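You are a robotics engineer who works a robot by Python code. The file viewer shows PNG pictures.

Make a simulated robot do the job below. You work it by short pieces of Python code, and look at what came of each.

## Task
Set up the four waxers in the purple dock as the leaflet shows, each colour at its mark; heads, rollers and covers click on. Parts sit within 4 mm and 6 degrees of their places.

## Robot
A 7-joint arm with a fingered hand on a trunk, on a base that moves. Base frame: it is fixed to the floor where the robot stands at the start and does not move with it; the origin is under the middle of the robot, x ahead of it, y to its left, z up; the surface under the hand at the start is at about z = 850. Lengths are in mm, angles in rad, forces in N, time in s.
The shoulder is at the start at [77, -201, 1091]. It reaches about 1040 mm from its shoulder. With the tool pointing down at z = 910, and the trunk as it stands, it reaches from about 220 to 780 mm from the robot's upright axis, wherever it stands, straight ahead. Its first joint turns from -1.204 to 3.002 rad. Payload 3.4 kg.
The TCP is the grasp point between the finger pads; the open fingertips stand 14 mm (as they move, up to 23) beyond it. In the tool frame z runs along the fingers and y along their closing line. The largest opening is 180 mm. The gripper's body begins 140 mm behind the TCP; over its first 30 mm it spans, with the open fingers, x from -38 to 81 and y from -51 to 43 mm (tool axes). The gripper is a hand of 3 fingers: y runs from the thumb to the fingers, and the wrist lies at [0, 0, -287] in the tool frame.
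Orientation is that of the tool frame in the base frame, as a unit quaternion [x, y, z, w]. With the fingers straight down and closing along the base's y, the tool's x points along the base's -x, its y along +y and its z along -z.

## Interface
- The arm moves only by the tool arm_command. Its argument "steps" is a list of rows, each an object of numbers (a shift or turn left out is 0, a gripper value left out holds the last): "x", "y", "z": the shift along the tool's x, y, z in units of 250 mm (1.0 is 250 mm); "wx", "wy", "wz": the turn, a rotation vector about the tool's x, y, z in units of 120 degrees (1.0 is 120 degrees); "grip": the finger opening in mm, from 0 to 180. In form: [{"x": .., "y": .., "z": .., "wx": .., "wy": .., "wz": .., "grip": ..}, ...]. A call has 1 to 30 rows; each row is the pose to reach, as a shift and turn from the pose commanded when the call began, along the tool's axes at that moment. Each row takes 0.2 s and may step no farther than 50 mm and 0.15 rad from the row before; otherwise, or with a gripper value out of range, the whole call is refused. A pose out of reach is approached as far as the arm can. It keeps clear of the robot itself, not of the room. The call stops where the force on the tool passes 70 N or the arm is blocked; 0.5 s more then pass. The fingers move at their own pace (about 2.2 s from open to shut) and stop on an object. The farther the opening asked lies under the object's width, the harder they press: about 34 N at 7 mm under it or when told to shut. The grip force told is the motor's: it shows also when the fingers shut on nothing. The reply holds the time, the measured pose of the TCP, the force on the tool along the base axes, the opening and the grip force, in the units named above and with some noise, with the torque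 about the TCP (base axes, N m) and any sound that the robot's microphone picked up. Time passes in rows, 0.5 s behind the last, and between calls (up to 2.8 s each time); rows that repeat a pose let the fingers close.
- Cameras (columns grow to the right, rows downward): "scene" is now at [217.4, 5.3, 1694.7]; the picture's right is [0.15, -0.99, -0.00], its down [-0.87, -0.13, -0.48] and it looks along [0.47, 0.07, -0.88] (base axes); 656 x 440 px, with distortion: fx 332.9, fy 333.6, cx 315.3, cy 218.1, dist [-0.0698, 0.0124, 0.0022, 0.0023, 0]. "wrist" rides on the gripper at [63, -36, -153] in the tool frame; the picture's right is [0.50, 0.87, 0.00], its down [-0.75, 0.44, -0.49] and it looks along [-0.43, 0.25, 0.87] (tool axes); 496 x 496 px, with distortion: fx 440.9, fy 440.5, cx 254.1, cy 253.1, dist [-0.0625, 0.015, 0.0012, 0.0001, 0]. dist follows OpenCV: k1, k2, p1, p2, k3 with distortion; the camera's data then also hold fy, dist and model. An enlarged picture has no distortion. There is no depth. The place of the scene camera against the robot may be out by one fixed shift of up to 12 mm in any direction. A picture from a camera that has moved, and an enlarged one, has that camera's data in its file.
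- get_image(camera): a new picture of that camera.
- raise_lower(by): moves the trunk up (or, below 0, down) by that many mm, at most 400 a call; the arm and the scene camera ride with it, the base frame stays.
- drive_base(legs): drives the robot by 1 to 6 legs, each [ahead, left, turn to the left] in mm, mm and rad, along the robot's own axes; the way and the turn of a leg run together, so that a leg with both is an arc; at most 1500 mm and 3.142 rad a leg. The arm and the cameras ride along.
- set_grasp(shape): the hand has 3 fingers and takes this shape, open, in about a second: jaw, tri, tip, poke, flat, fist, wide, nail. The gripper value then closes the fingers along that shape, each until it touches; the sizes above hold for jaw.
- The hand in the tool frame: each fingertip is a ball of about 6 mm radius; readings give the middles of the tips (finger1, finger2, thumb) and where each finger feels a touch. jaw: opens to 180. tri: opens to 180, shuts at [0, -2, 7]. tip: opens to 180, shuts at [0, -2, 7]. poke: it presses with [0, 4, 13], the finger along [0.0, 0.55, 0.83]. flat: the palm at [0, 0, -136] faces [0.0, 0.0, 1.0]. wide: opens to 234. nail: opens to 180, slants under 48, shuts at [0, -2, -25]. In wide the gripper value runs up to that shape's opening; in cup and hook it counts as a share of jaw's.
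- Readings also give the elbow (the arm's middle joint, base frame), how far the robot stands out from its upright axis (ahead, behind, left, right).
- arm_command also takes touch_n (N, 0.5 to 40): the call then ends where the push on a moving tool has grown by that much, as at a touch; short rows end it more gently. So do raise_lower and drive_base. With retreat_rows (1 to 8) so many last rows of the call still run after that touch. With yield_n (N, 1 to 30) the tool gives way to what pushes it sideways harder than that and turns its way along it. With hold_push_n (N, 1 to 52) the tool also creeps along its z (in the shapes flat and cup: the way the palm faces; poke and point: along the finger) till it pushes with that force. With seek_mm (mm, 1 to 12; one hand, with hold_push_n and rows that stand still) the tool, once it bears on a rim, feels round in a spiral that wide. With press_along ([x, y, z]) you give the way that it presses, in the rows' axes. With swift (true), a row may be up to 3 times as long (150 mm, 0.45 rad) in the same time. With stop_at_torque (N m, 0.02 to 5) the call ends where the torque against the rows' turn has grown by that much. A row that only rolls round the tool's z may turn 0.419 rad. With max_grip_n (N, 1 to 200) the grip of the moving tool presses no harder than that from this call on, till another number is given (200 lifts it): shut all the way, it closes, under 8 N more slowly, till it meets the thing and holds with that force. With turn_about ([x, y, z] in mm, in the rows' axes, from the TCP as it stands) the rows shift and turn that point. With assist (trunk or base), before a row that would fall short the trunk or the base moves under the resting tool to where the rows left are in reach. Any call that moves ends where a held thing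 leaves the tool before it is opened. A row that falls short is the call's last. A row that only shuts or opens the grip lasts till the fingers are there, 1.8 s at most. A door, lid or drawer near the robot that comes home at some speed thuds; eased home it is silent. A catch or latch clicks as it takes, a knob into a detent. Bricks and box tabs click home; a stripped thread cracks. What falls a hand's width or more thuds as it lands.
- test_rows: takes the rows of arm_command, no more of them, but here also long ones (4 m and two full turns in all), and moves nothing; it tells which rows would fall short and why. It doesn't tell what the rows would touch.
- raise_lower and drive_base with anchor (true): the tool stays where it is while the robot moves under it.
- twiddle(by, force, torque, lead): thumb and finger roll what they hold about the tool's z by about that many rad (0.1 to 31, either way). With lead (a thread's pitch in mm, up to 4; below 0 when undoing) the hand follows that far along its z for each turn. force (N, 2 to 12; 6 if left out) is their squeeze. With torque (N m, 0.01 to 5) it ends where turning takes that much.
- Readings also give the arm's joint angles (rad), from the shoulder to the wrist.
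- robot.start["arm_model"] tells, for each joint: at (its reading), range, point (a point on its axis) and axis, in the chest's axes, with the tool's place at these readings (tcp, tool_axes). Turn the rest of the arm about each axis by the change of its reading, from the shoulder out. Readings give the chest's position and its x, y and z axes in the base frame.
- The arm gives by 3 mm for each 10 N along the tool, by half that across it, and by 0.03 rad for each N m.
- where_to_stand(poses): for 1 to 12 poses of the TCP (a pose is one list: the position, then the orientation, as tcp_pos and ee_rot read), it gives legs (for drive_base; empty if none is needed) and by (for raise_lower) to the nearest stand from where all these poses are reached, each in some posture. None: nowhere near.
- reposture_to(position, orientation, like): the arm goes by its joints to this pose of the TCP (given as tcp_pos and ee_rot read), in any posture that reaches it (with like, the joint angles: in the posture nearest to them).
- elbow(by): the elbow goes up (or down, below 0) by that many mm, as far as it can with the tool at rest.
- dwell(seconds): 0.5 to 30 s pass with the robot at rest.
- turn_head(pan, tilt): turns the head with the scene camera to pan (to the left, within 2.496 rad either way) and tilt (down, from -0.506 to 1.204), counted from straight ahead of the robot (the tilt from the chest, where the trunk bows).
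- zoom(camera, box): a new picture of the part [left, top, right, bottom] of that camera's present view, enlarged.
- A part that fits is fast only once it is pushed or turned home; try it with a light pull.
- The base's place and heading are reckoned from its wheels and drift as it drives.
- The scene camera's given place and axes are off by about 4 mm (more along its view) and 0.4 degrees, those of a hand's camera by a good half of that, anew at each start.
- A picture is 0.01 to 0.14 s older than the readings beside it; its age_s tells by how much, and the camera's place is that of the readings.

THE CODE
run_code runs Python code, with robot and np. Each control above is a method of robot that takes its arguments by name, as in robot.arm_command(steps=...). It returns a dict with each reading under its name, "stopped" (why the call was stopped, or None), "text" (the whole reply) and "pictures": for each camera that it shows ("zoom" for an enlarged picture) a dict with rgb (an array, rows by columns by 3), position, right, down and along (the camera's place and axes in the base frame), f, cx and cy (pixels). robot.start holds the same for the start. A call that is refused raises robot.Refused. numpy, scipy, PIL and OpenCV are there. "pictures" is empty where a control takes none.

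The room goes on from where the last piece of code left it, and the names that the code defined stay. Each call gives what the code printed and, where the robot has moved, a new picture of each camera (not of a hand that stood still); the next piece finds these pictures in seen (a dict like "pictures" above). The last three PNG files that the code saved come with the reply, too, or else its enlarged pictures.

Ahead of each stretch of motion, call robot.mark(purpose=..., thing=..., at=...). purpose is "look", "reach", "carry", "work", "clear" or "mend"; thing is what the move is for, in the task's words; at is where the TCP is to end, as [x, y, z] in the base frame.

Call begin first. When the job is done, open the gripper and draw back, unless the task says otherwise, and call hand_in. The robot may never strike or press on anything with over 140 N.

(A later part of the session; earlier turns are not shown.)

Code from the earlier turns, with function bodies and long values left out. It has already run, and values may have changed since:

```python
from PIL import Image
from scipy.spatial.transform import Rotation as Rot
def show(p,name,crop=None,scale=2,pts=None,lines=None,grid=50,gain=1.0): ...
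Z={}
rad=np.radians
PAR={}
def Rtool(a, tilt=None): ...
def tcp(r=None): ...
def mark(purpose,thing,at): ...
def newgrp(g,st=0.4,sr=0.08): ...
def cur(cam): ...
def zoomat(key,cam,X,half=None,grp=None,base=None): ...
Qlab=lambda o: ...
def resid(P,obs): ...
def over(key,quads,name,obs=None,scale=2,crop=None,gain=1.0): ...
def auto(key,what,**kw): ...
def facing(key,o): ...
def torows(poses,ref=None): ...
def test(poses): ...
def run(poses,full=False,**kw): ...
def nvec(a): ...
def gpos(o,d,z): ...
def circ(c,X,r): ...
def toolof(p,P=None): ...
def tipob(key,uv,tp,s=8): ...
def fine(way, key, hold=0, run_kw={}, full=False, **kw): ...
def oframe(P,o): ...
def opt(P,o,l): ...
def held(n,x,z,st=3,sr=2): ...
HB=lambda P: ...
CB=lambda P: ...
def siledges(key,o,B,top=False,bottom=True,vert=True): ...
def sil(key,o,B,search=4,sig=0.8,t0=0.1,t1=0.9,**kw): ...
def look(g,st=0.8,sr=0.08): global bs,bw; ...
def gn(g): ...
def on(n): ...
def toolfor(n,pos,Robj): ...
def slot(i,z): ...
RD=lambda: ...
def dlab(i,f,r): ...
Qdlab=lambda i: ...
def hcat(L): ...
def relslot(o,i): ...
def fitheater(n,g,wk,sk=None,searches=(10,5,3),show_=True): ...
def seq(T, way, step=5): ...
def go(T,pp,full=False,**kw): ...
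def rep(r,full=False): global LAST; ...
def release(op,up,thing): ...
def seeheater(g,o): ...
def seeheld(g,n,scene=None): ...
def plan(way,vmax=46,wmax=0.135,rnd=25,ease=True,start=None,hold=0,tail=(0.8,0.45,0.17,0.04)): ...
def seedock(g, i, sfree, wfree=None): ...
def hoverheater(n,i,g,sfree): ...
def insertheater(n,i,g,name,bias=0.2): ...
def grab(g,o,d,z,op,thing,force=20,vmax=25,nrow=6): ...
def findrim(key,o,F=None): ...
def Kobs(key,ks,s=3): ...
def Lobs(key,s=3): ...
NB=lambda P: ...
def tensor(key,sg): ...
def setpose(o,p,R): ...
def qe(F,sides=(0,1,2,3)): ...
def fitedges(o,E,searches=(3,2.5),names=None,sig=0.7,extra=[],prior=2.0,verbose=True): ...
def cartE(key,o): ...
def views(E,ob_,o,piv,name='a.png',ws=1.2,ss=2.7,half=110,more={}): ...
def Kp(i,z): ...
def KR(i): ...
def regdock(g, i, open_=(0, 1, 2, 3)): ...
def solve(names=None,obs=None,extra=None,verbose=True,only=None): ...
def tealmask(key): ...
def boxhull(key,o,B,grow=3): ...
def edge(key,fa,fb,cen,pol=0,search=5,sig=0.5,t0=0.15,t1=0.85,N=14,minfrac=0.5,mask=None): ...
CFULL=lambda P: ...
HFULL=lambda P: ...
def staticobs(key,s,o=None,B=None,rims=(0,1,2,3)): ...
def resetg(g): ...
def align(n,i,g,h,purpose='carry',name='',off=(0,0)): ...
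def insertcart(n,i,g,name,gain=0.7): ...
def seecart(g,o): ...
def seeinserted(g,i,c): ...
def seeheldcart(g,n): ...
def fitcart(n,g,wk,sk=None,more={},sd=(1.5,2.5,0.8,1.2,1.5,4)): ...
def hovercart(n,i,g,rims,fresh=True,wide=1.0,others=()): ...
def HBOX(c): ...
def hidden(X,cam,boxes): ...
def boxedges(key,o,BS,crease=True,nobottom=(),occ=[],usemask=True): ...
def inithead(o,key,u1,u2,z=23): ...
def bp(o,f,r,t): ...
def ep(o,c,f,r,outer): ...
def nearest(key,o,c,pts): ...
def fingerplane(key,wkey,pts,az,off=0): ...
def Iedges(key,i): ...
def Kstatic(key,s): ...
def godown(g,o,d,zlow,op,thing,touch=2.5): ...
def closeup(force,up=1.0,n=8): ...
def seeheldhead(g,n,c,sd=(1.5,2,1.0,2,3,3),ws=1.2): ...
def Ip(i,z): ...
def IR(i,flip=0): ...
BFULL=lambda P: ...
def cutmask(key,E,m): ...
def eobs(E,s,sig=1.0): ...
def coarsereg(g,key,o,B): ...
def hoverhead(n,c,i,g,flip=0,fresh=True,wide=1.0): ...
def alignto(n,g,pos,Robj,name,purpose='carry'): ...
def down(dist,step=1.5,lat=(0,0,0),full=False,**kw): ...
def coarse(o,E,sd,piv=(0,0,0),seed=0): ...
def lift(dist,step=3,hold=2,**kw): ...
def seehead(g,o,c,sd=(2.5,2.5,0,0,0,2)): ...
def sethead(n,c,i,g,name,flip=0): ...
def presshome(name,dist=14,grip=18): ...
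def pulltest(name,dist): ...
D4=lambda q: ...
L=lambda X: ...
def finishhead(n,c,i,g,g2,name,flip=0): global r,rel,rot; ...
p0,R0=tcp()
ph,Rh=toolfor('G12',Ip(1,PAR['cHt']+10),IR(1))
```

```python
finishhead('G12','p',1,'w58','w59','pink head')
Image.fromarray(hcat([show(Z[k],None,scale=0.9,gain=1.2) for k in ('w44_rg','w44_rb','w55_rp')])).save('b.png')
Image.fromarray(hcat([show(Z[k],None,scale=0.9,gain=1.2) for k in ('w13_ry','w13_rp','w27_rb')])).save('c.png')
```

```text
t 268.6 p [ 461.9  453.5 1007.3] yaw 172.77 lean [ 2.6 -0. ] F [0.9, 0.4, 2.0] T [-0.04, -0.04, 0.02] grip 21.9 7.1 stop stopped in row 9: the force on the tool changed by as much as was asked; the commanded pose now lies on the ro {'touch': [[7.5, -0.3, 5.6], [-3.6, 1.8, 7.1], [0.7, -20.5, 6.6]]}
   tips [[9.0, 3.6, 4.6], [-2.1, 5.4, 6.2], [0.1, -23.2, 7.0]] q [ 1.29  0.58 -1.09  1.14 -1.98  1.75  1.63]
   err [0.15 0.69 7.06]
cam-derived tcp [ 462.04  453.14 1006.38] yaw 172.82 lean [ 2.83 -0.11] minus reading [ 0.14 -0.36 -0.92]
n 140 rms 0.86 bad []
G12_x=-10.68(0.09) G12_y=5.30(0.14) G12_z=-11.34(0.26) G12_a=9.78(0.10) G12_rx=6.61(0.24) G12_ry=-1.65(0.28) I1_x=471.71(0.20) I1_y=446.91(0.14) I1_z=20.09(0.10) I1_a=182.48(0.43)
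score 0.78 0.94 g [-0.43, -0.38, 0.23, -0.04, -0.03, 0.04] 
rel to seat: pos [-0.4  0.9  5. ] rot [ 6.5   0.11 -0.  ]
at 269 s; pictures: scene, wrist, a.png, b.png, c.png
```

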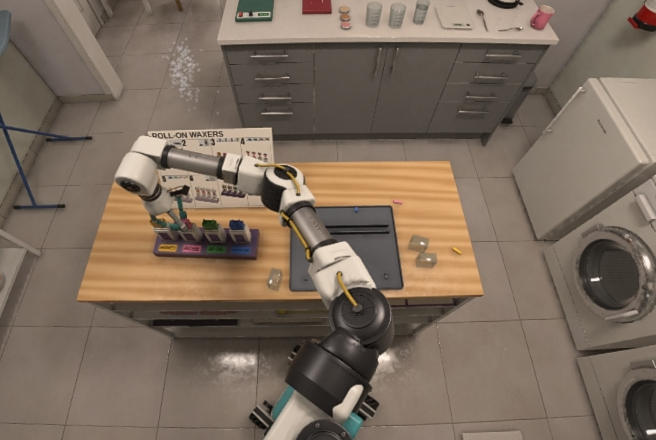

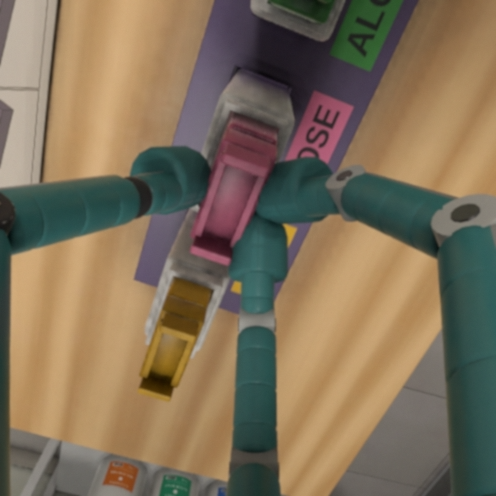

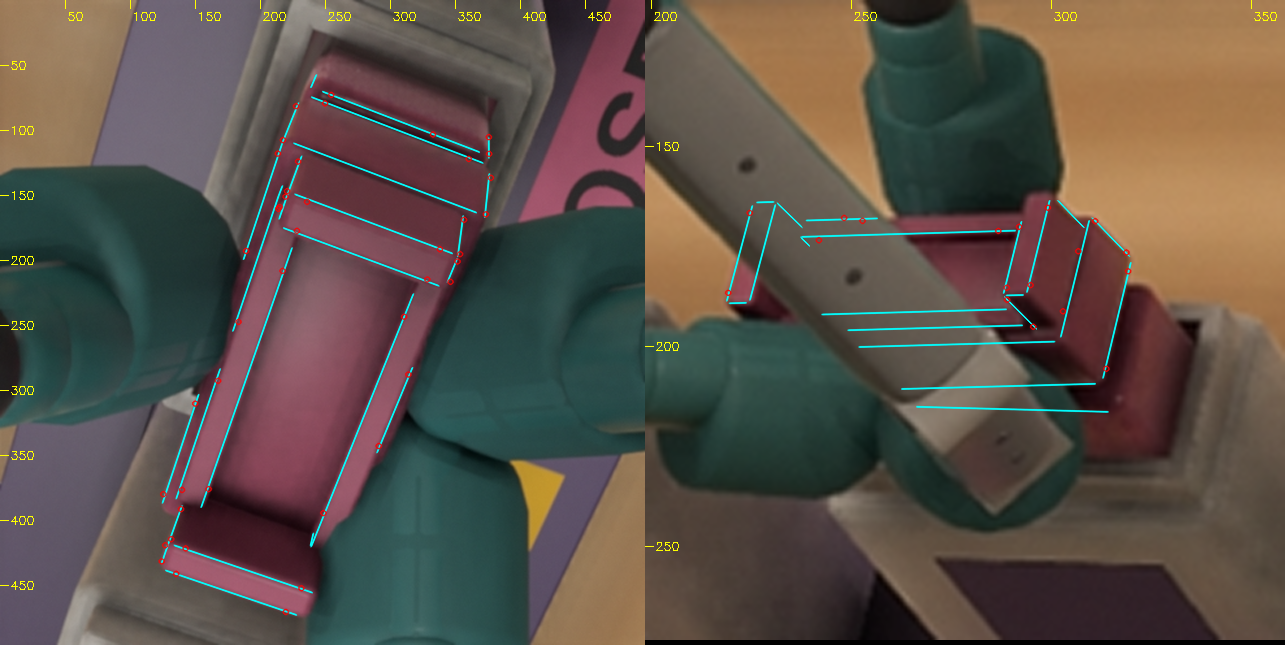

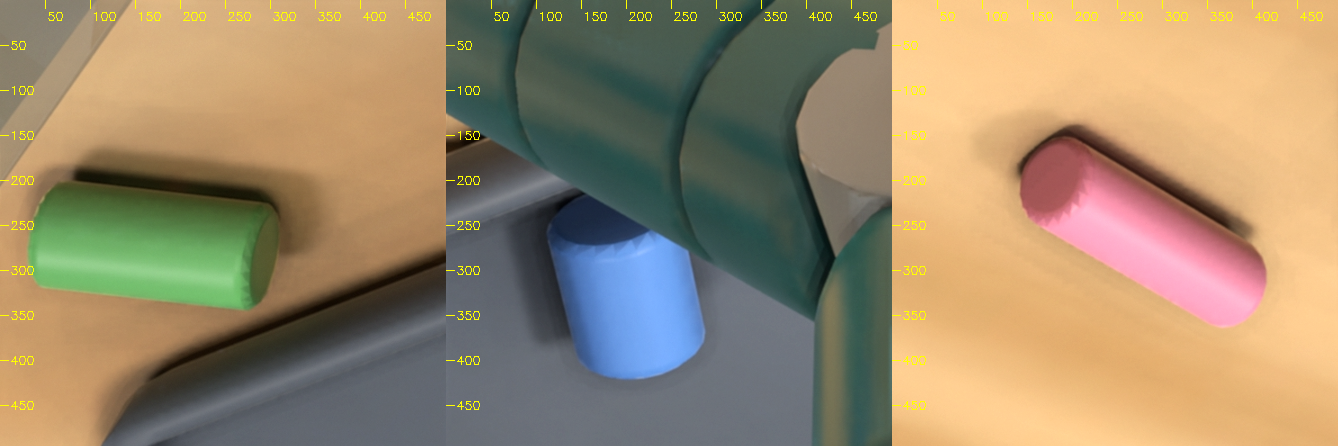

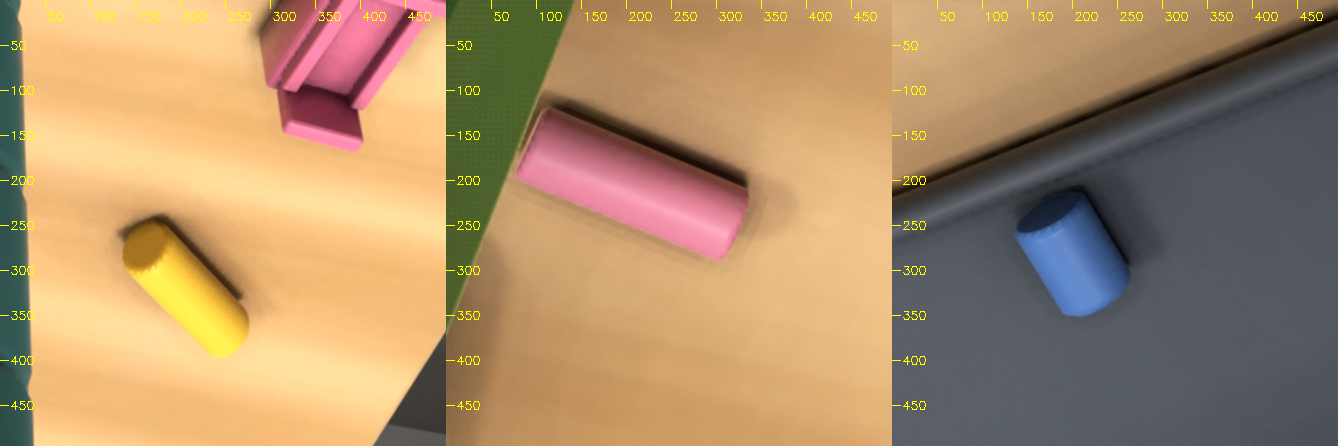

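```python
T=toolof(Z['w59']); p,R=oframe(PAR,'G12@w59'); a,Ra=toolfor('G12',Ip(1,PAR['cH']+4.3),IR(1)@Rot.from_rotvec([rad(-1.0),0,0]).as_matrix())
mark('mend','level the pink head on its neck',a)
rv=Rot.from_matrix(T[1].T@Ra).as_rotvec()
r=go(T,[(T[0]+(a-T[0])*s,T[1]@Rot.from_rotvec(rv*s).as_matrix()) for s in (0,0.25,0.6,0.9,1)],max_grip_n=18)
rel,rot=hoverhead('G12','p',1,'w60',wide=1.5)
```

```text
t 270.2 p [ 460.8  451.5 1006.9] yaw 172.54 lean [2.01 7.24] F [0.7, 0.8, 1.5] T [-0.04, -0.02, 0.01] grip 21.6 17.6 stop  {'touch': [[5.3, 1.2, 4.6], [0.0, 1.9, 6.5], [0.8, -19.5, 6.1]]}
   tips [[8.4, 3.1, 3.3], [-1.2, 4.3, 5.7], [0.2, -22.2, 7.3]] q [ 1.23  0.68 -1.04  1.29 -1.96  1.65  1.68]
   err [-0.74 -1.41 -0.55]
cam-derived tcp [ 462.44  452.09 1007.27] yaw 172.51 lean [2.15 7.23] minus reading [1.64 0.59 0.37]
n 130 rms 0.91 bad [(33, 'w60_G', 3.1)]
G12_x=-11.05(0.07) G12_y=6.04(0.15) G12_z=-10.67(0.29) G12_a=10.41(0.12) G12_rx=11.60(0.22) G12_ry=0.72(0.25) I1_x=471.77(0.20) I1_y=447.14(0.15) I1_z=20.12(0.10) I1_a=183.35(0.41)
score 0.9 0.95 g [-1.18, -0.0, -0.85, -0.06, -0.05, 0.03] 
rel to seat: pos [-0.1   1.28  4.42] rot [ 4.47  1.18 -0.49]
at 270 s; pictures: scene, wrist, a.png
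```

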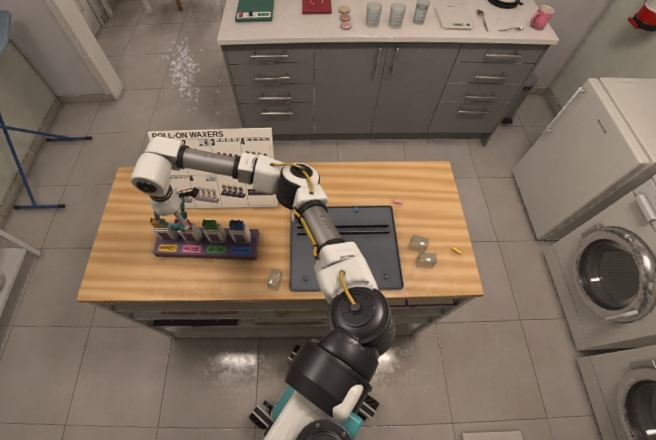

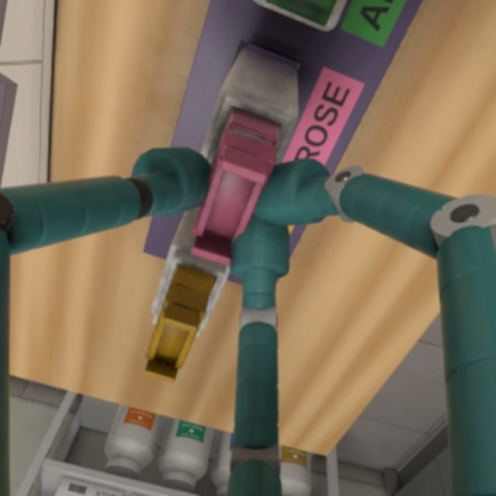

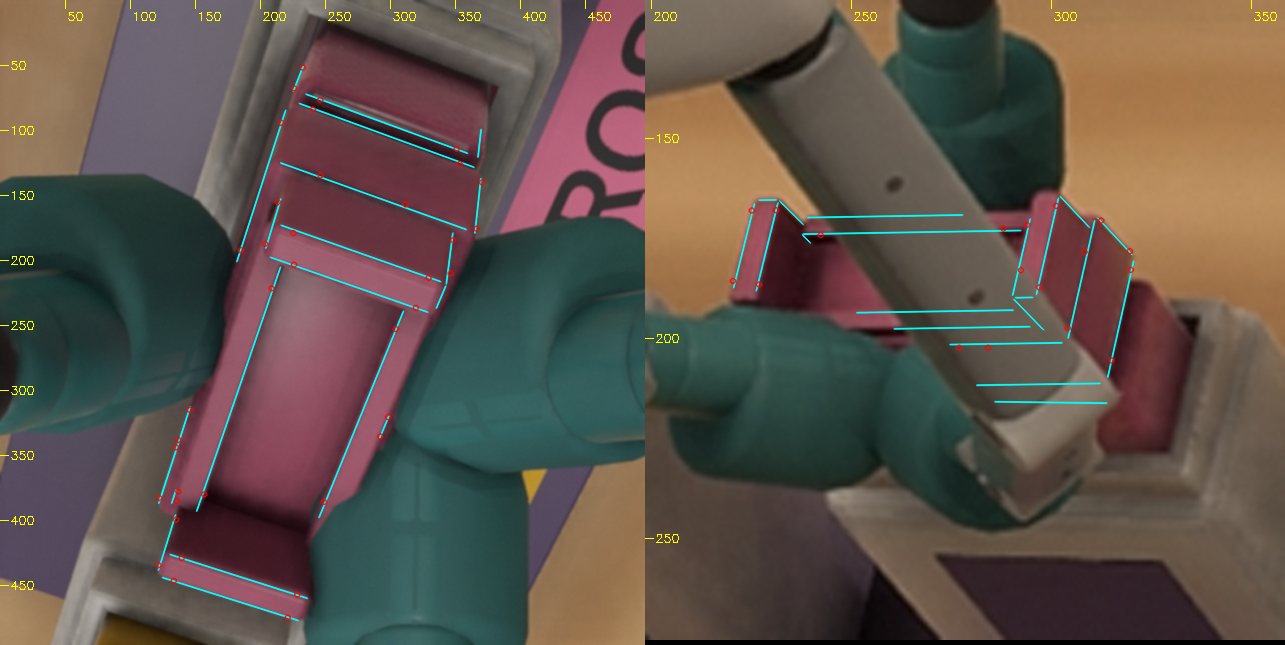

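```python
import inspect
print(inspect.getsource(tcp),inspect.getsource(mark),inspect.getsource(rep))
print({k:round(PAR[k],2) for k in on('G12')+on('I1')}); print(tcp())
bw=cur('wrist'); bs=cur('scene')
show(bw,'a.png',scale=2); show(bs,'b.png',scale=2)
z=zoomat('tmp','scene',Ip(1,125),None); show(z,'c.png',scale=2)
print(z['rgb'].shape)
```

```text
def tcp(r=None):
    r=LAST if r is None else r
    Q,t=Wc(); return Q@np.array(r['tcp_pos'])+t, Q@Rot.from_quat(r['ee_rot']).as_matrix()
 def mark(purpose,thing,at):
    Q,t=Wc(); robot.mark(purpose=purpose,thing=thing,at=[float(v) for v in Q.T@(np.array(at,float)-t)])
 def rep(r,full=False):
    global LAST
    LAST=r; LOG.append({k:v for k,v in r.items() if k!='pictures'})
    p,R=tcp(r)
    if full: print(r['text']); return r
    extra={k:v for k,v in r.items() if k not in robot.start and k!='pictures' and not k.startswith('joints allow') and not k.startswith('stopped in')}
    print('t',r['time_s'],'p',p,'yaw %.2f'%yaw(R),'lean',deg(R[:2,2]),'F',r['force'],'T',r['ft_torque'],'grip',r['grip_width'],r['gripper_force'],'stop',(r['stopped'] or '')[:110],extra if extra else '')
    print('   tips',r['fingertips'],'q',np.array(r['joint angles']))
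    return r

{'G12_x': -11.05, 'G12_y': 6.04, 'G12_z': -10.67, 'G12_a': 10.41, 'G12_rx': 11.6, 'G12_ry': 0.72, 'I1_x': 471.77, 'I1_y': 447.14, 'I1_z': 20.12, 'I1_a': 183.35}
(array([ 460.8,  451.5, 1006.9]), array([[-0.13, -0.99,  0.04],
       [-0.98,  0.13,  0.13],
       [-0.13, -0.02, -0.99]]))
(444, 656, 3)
at 270 s; pictures: a.png, b.png, c.png
```

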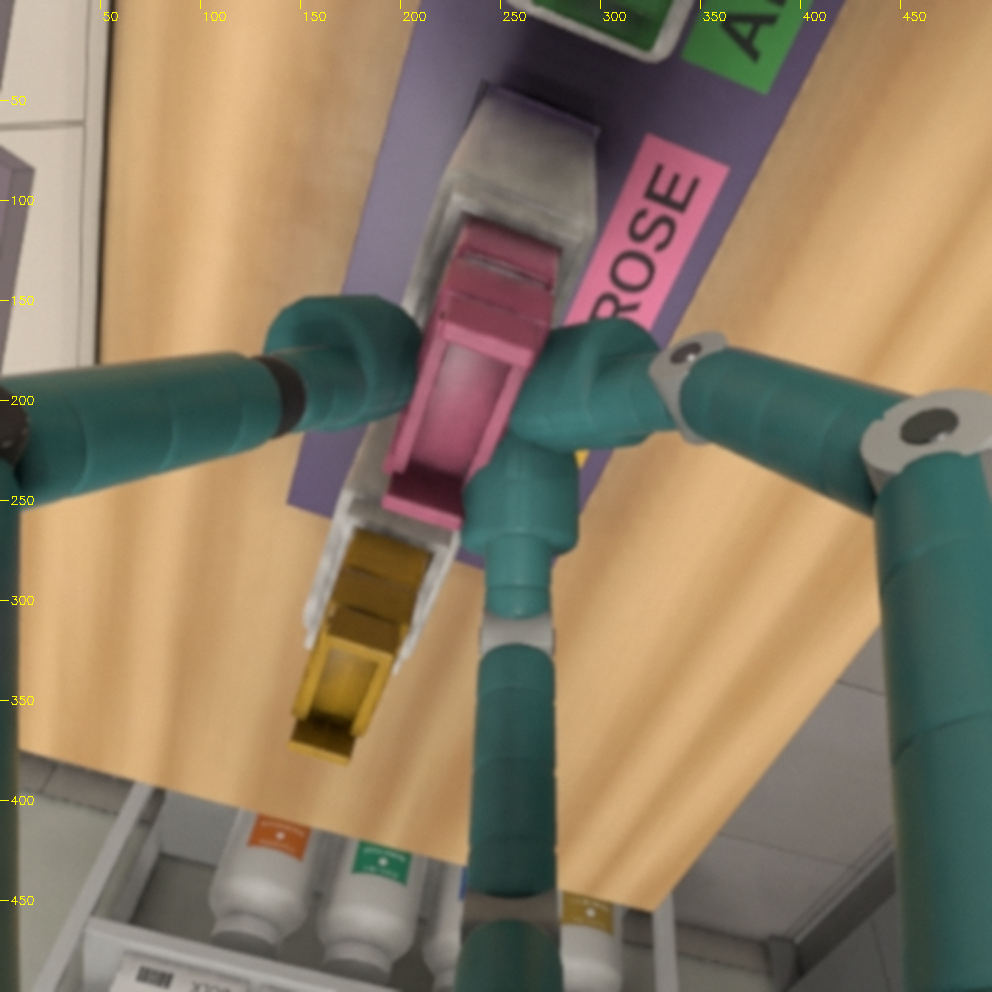

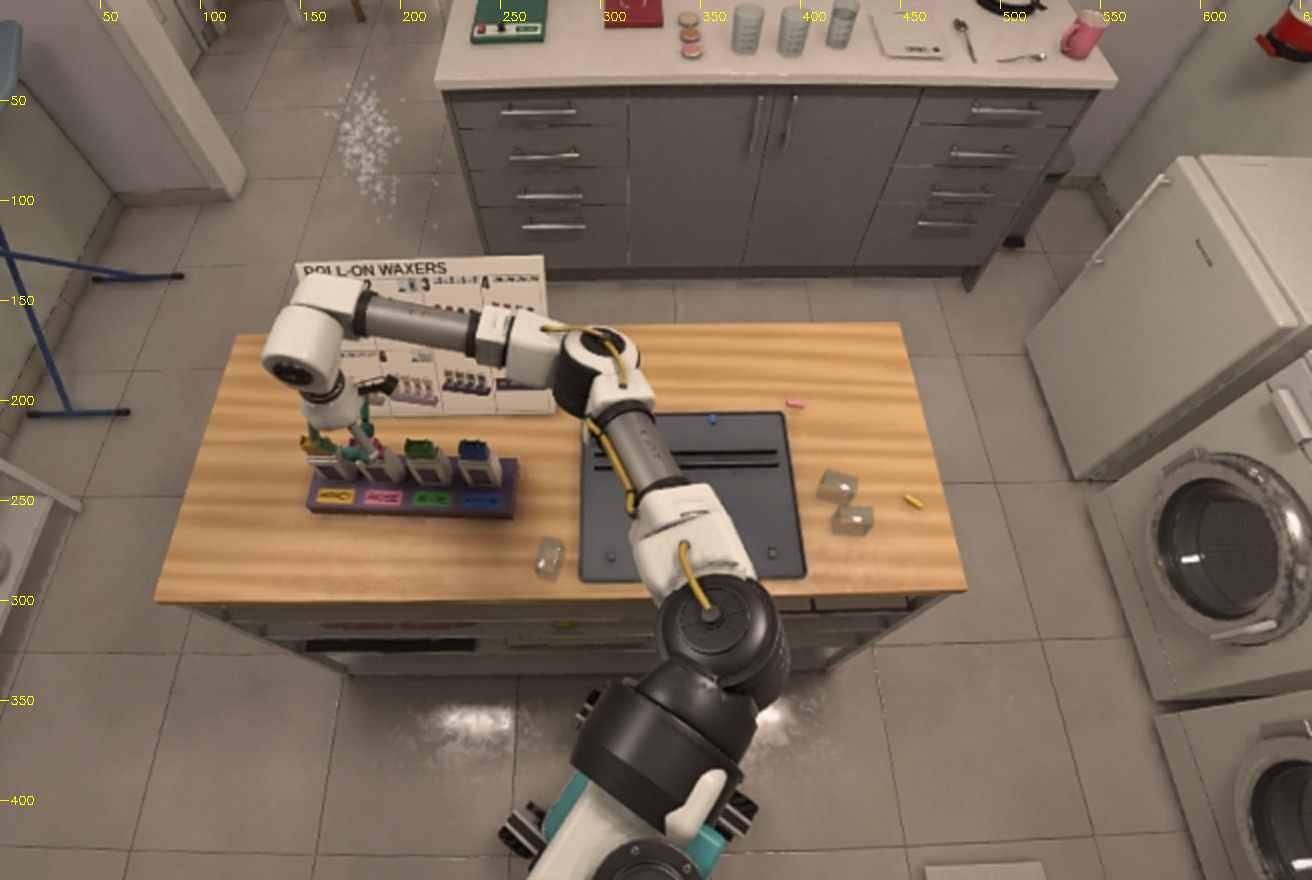

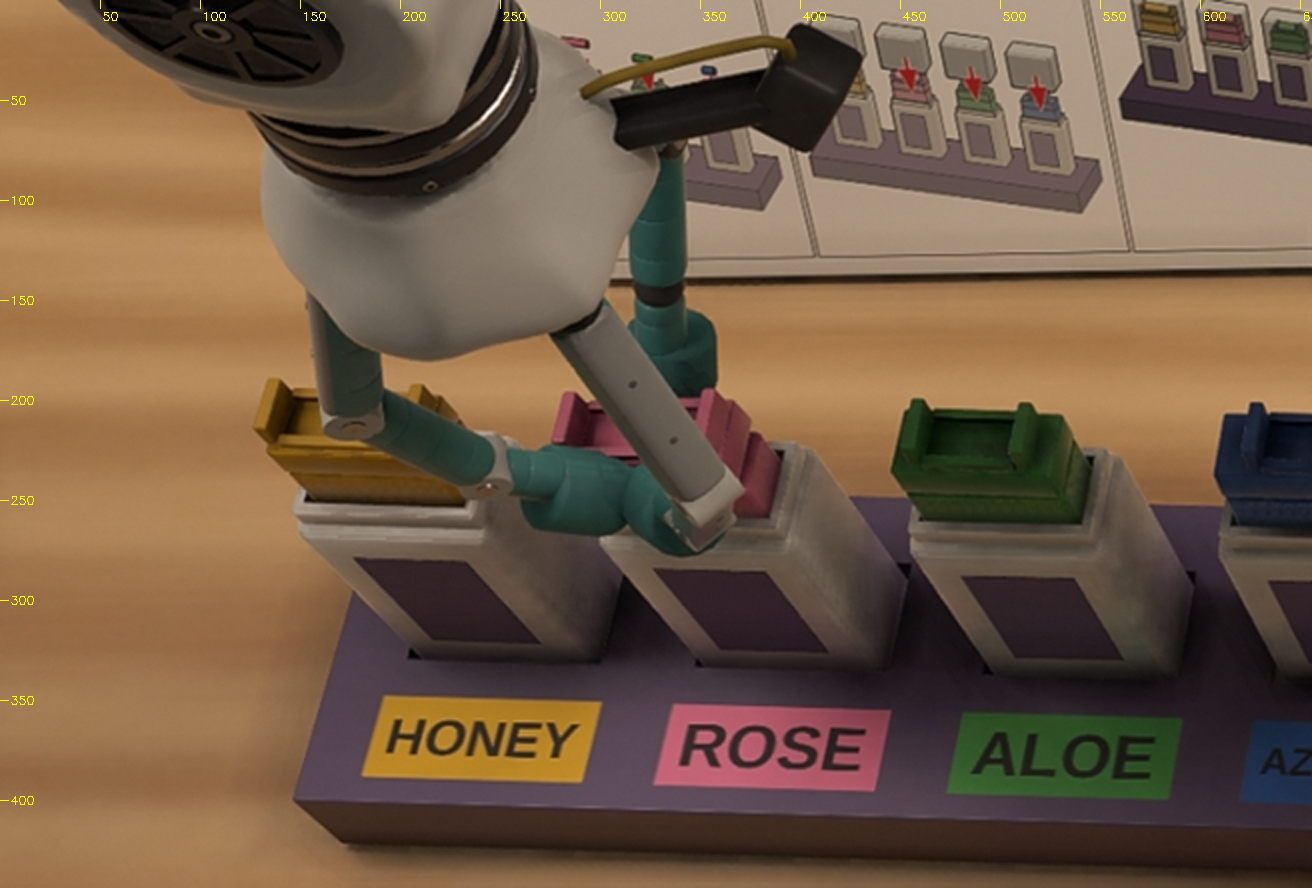

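```python
z0=tcp()[0][2]
r=presshome('the pink head onto its cartridge')
print(r.get('heard'),z0-tcp()[0][2])
rel,rot=hoverhead('G12','p',1,'w61',flip=0,wide=2.0) if 'Lp' in PAR else (print([k for k in PAR if k.startswith('L')]),0)
```

```text
t 273.0 p [ 462.   452.  1001.8] yaw 172.59 lean [2.36 7.7 ] F [1.9, -0.5, 16.5] T [0.0, -0.15, -0.01] grip 22.6 18.1 stop  {'touch': [None, None, [0.2, -18.3, 6.2]], 'heard': 'snap'}
   tips [[7.8, 4.2, 4.0], [0.9, 6.5, 6.0], [-0.2, -20.6, 6.1]] q [ 1.22  0.68 -1.04  1.28 -1.97  1.63  1.68]
   err [1.2 0.5 8.9]
snap 5.100000000000023
cam-derived tcp [ 462.21  451.   1001.02] yaw 172.51 lean [2.46 7.67] minus reading [ 0.21 -1.   -0.78]
n 128 rms 1.15 bad [(14, 'w61_G', 3.2), (107, 'Sw61', 3.1), (108, 'Sw61', 4.0), (109, 'Sw61', 4.3), (110, 'Sw61', 3.0)]
G12_x=-9.79(0.09) G12_y=5.95(0.15) G12_z=-8.50(0.27) G12_a=11.79(0.10) G12_rx=7.33(0.24) G12_ry=-1.01(0.28) I1_x=470.90(0.21) I1_y=447.02(0.50) I1_z=20.12(0.10) I1_a=183.20(0.47)
score 0.91 0.98 g [-0.82, 1.15, -0.35, -0.04, -0.02, 0.01] 
rel to seat: pos [0.19 0.95 0.84] rot [-0.49  0.58  1.18]
at 273 s; pictures: scene, wrist, a.png
```

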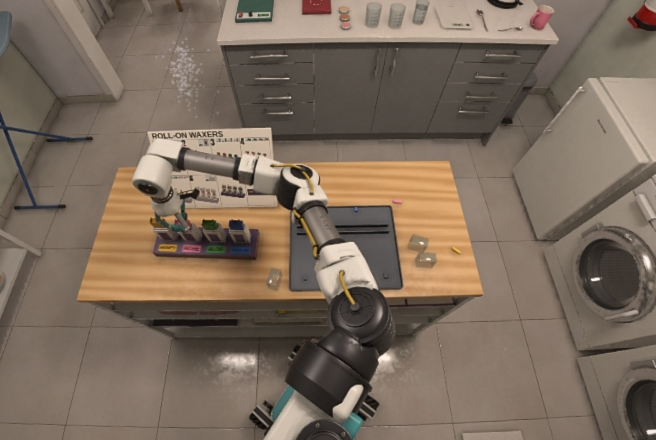

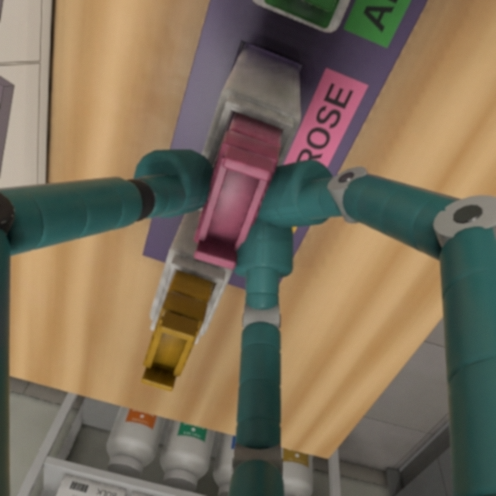

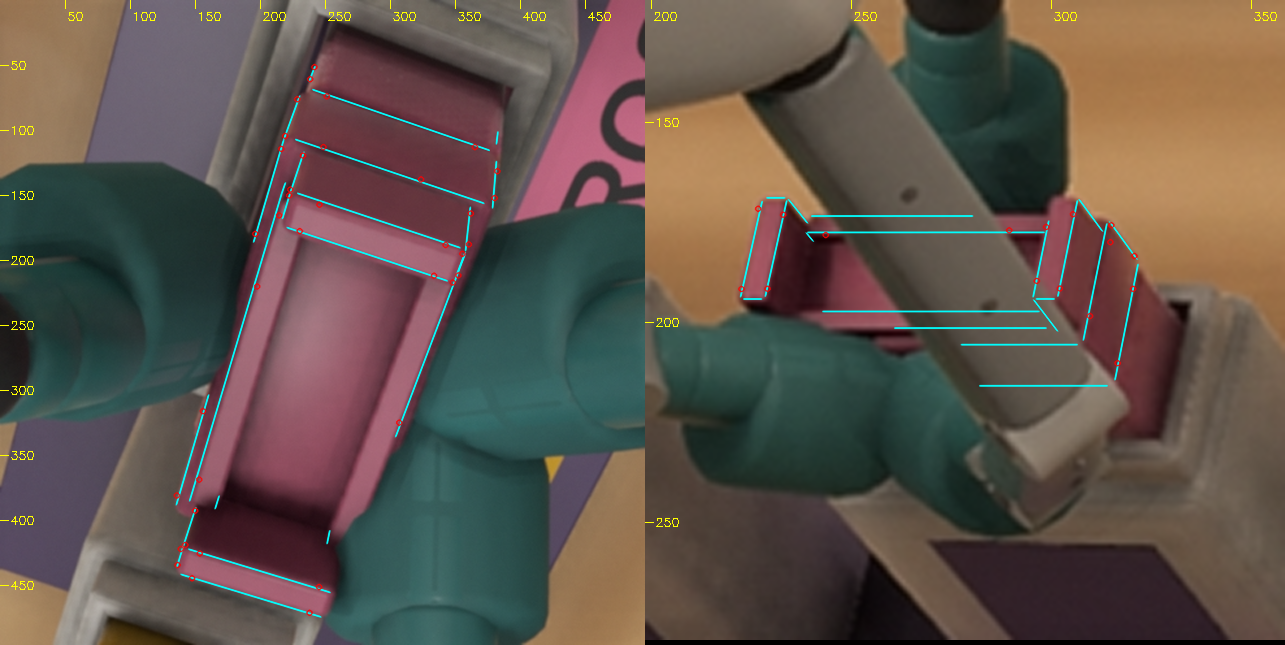

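```python
r=pulltest('the pink head',11)
rel,rot=hoverhead('G12','p',1,'w62',flip=0,wide=1.5)
```

```text
t 274.8 p [ 460.2  452.7 1002.4] yaw 172.62 lean [1.93 7.33] F [1.0, -0.1, 0.6] T [-0.02, -0.01, -0.01] grip 22.0 17.3 stop  {'mean force': [0.62, -0.42, 0.38], 'touch': [None, None, [1.2, -18.1, 6.2]]}
   tips [[8.0, 4.7, 4.0], [0.9, 6.5, 6.0], [-0.2, -20.6, 6.1]] q [ 1.23  0.68 -1.04  1.29 -1.96  1.64  1.68]
   err [ -1.8   0.7 -10.4]
cam-derived tcp [ 461.43  452.34 1003.88] yaw 172.53 lean [2.19 7.26] minus reading [ 1.23 -0.36  1.48]
n 124 rms 1.27 bad [(8, 'w62_G', 3.5), (103, 'Sw62', 4.2), (104, 'Sw62', 5.1), (105, 'Sw62', 5.1), (106, 'Sw62', 4.2)]
G12_x=-9.95(0.08) G12_y=6.08(0.16) G12_z=-10.23(0.29) G12_a=11.72(0.12) G12_rx=6.56(0.25) G12_ry=0.87(0.28) I1_x=470.70(0.22) I1_y=447.02(0.50) I1_z=20.12(0.10) I1_a=183.13(0.47)
score 0.92 None g [-0.41, 0.12, -1.42, -0.06, -0.04, 0.02] 
rel to seat: pos [0.16 0.69 0.88] rot [-0.45  2.28  1.09]
at 275 s; pictures: scene, wrist, a.png
```

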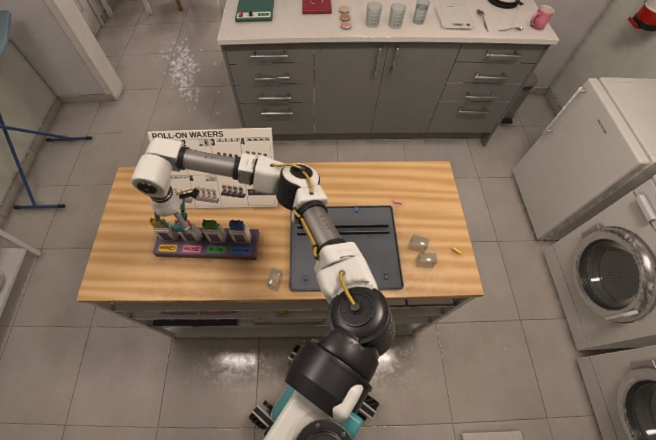

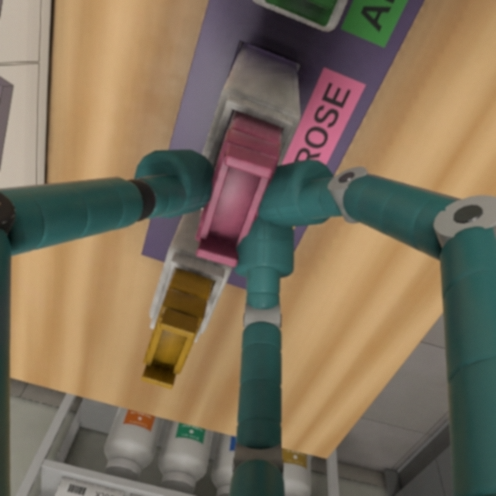

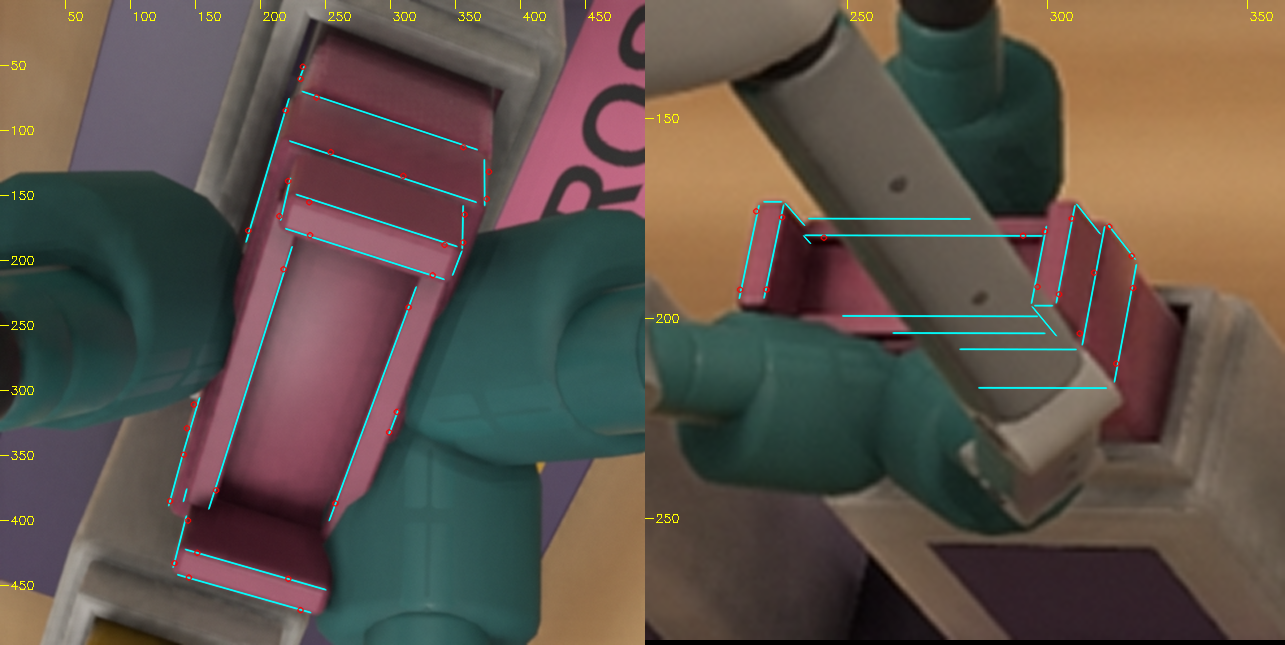

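```python
r=pulltest('the pink head',3.5)
bs=cur('scene'); z=zoomat('tmp','scene',Ip(1,125),None); show(z,'c.png',scale=1.5)
```

```text
t 275.6 p [ 459.1  452.4 1007.6] yaw 172.62 lean [1.93 7.33] F [0.6, -0.2, -1.5] T [0.0, 0.01, -0.02] grip 21.9 17.8 stop  {'mean force': [0.29, -0.25, -1.03], 'touch': [[6.1, 3.4, 4.9], None, [1.1, -18.4, 5.7]]}
   tips [[8.0, 4.7, 4.0], [1.2, 6.6, 6.0], [-0.2, -20.6, 6.1]] q [ 1.23  0.68 -1.04  1.29 -1.96  1.65  1.68]
   err [-1.1 -0.3  1.7]
at 276 s; pictures: scene, wrist, c.png
```

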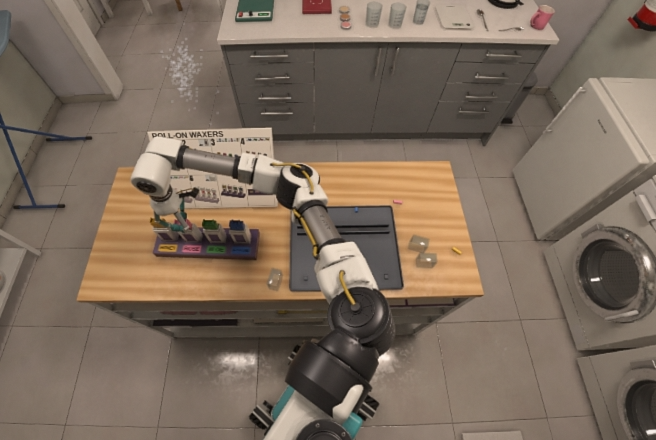

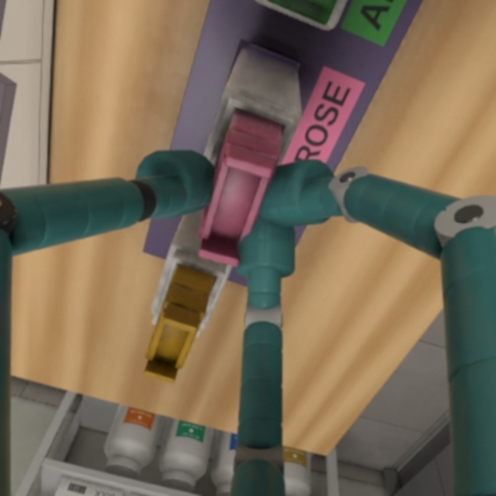

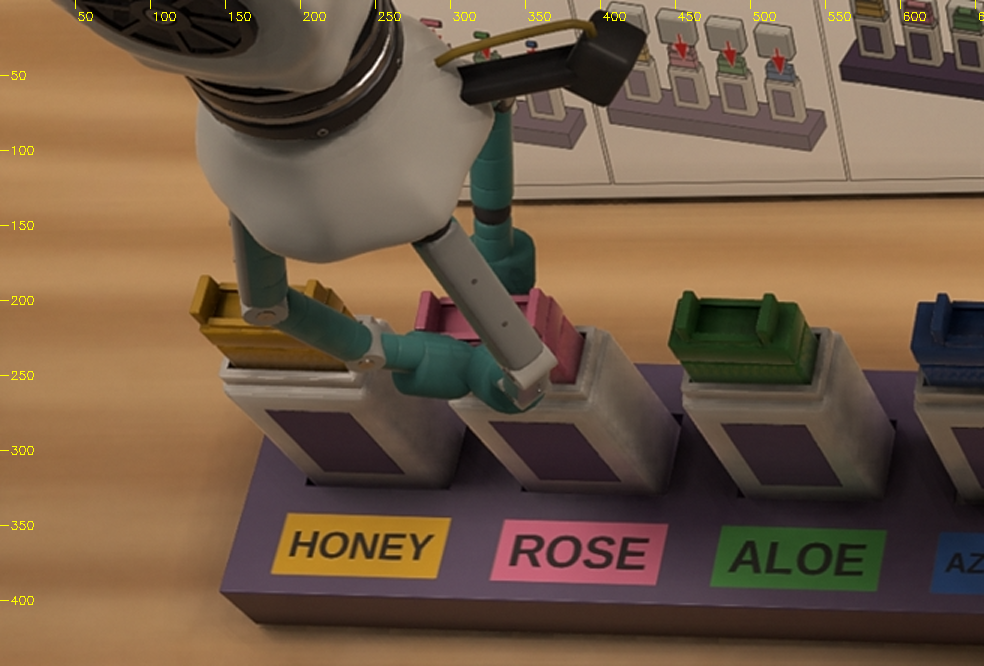

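```python
L=[]
for k in ['w44_rg','w32_rg','w44_rb','w27_rb']:
    L.append(show(Z[k],None,scale=1.0)); print(k,Z[k]['rgb'].shape,Z[k]['f'],Z[k]['position'])
Image.fromarray(np.vstack([hcat(L[:2]),hcat(L[2:])])).save('a.png')
L=[]
for k in ['w10_rb','w55_rp','w13_rp','w13_ry']:
    L.append(show(Z[k],None,scale=1.0)); print(k,Z[k]['rgb'].shape,Z[k]['f'],Z[k]['position'])
Image.fromarray(np.vstack([hcat(L[:2]),hcat(L[2:])])).save('b.png')
newgrp('S63',1.5,0.1); bs=cur('scene')
L=[]
for k,X in [('S63_rp',(688,-283,857)),('S63_ry',(505,-485,857)),('S63_rb',(646,-128,860)),('S63_c34',(478,-356,870))]:
    L.append(show(zoomat(k,'scene',X,None,'S63',bs),None,scale=1.0))
Image.fromarray(np.vstack([hcat(L[:2]),hcat(L[2:])])).save('c.png')
```

```text
w44_rg (496, 496, 3) 2570.1 [ 776.8  -58.9 1063.6]
w32_rg (496, 496, 3) 2598.8 [ 861.6 -183.9 1170.5]
w44_rb (496, 496, 3) 2557.3 [ 776.8  -58.9 1063.6]
w27_rb (496, 496, 3) 2633.6 [ 797.7 -267.7 1169.3]
w10_rb (496, 496, 3) 2359.5 [ 584.  -395.4 1159.4]
w55_rp (496, 496, 3) 2549.7 [ 537.9 -501.8 1067.9]
w13_rp (496, 496, 3) 2644.5 [ 902.1 -265.7 1164.2]
w13_ry (496, 496, 3) 2557.3 [ 902.1 -265.7 1164.2]
at 276 s; pictures: a.png, b.png, c.png
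```

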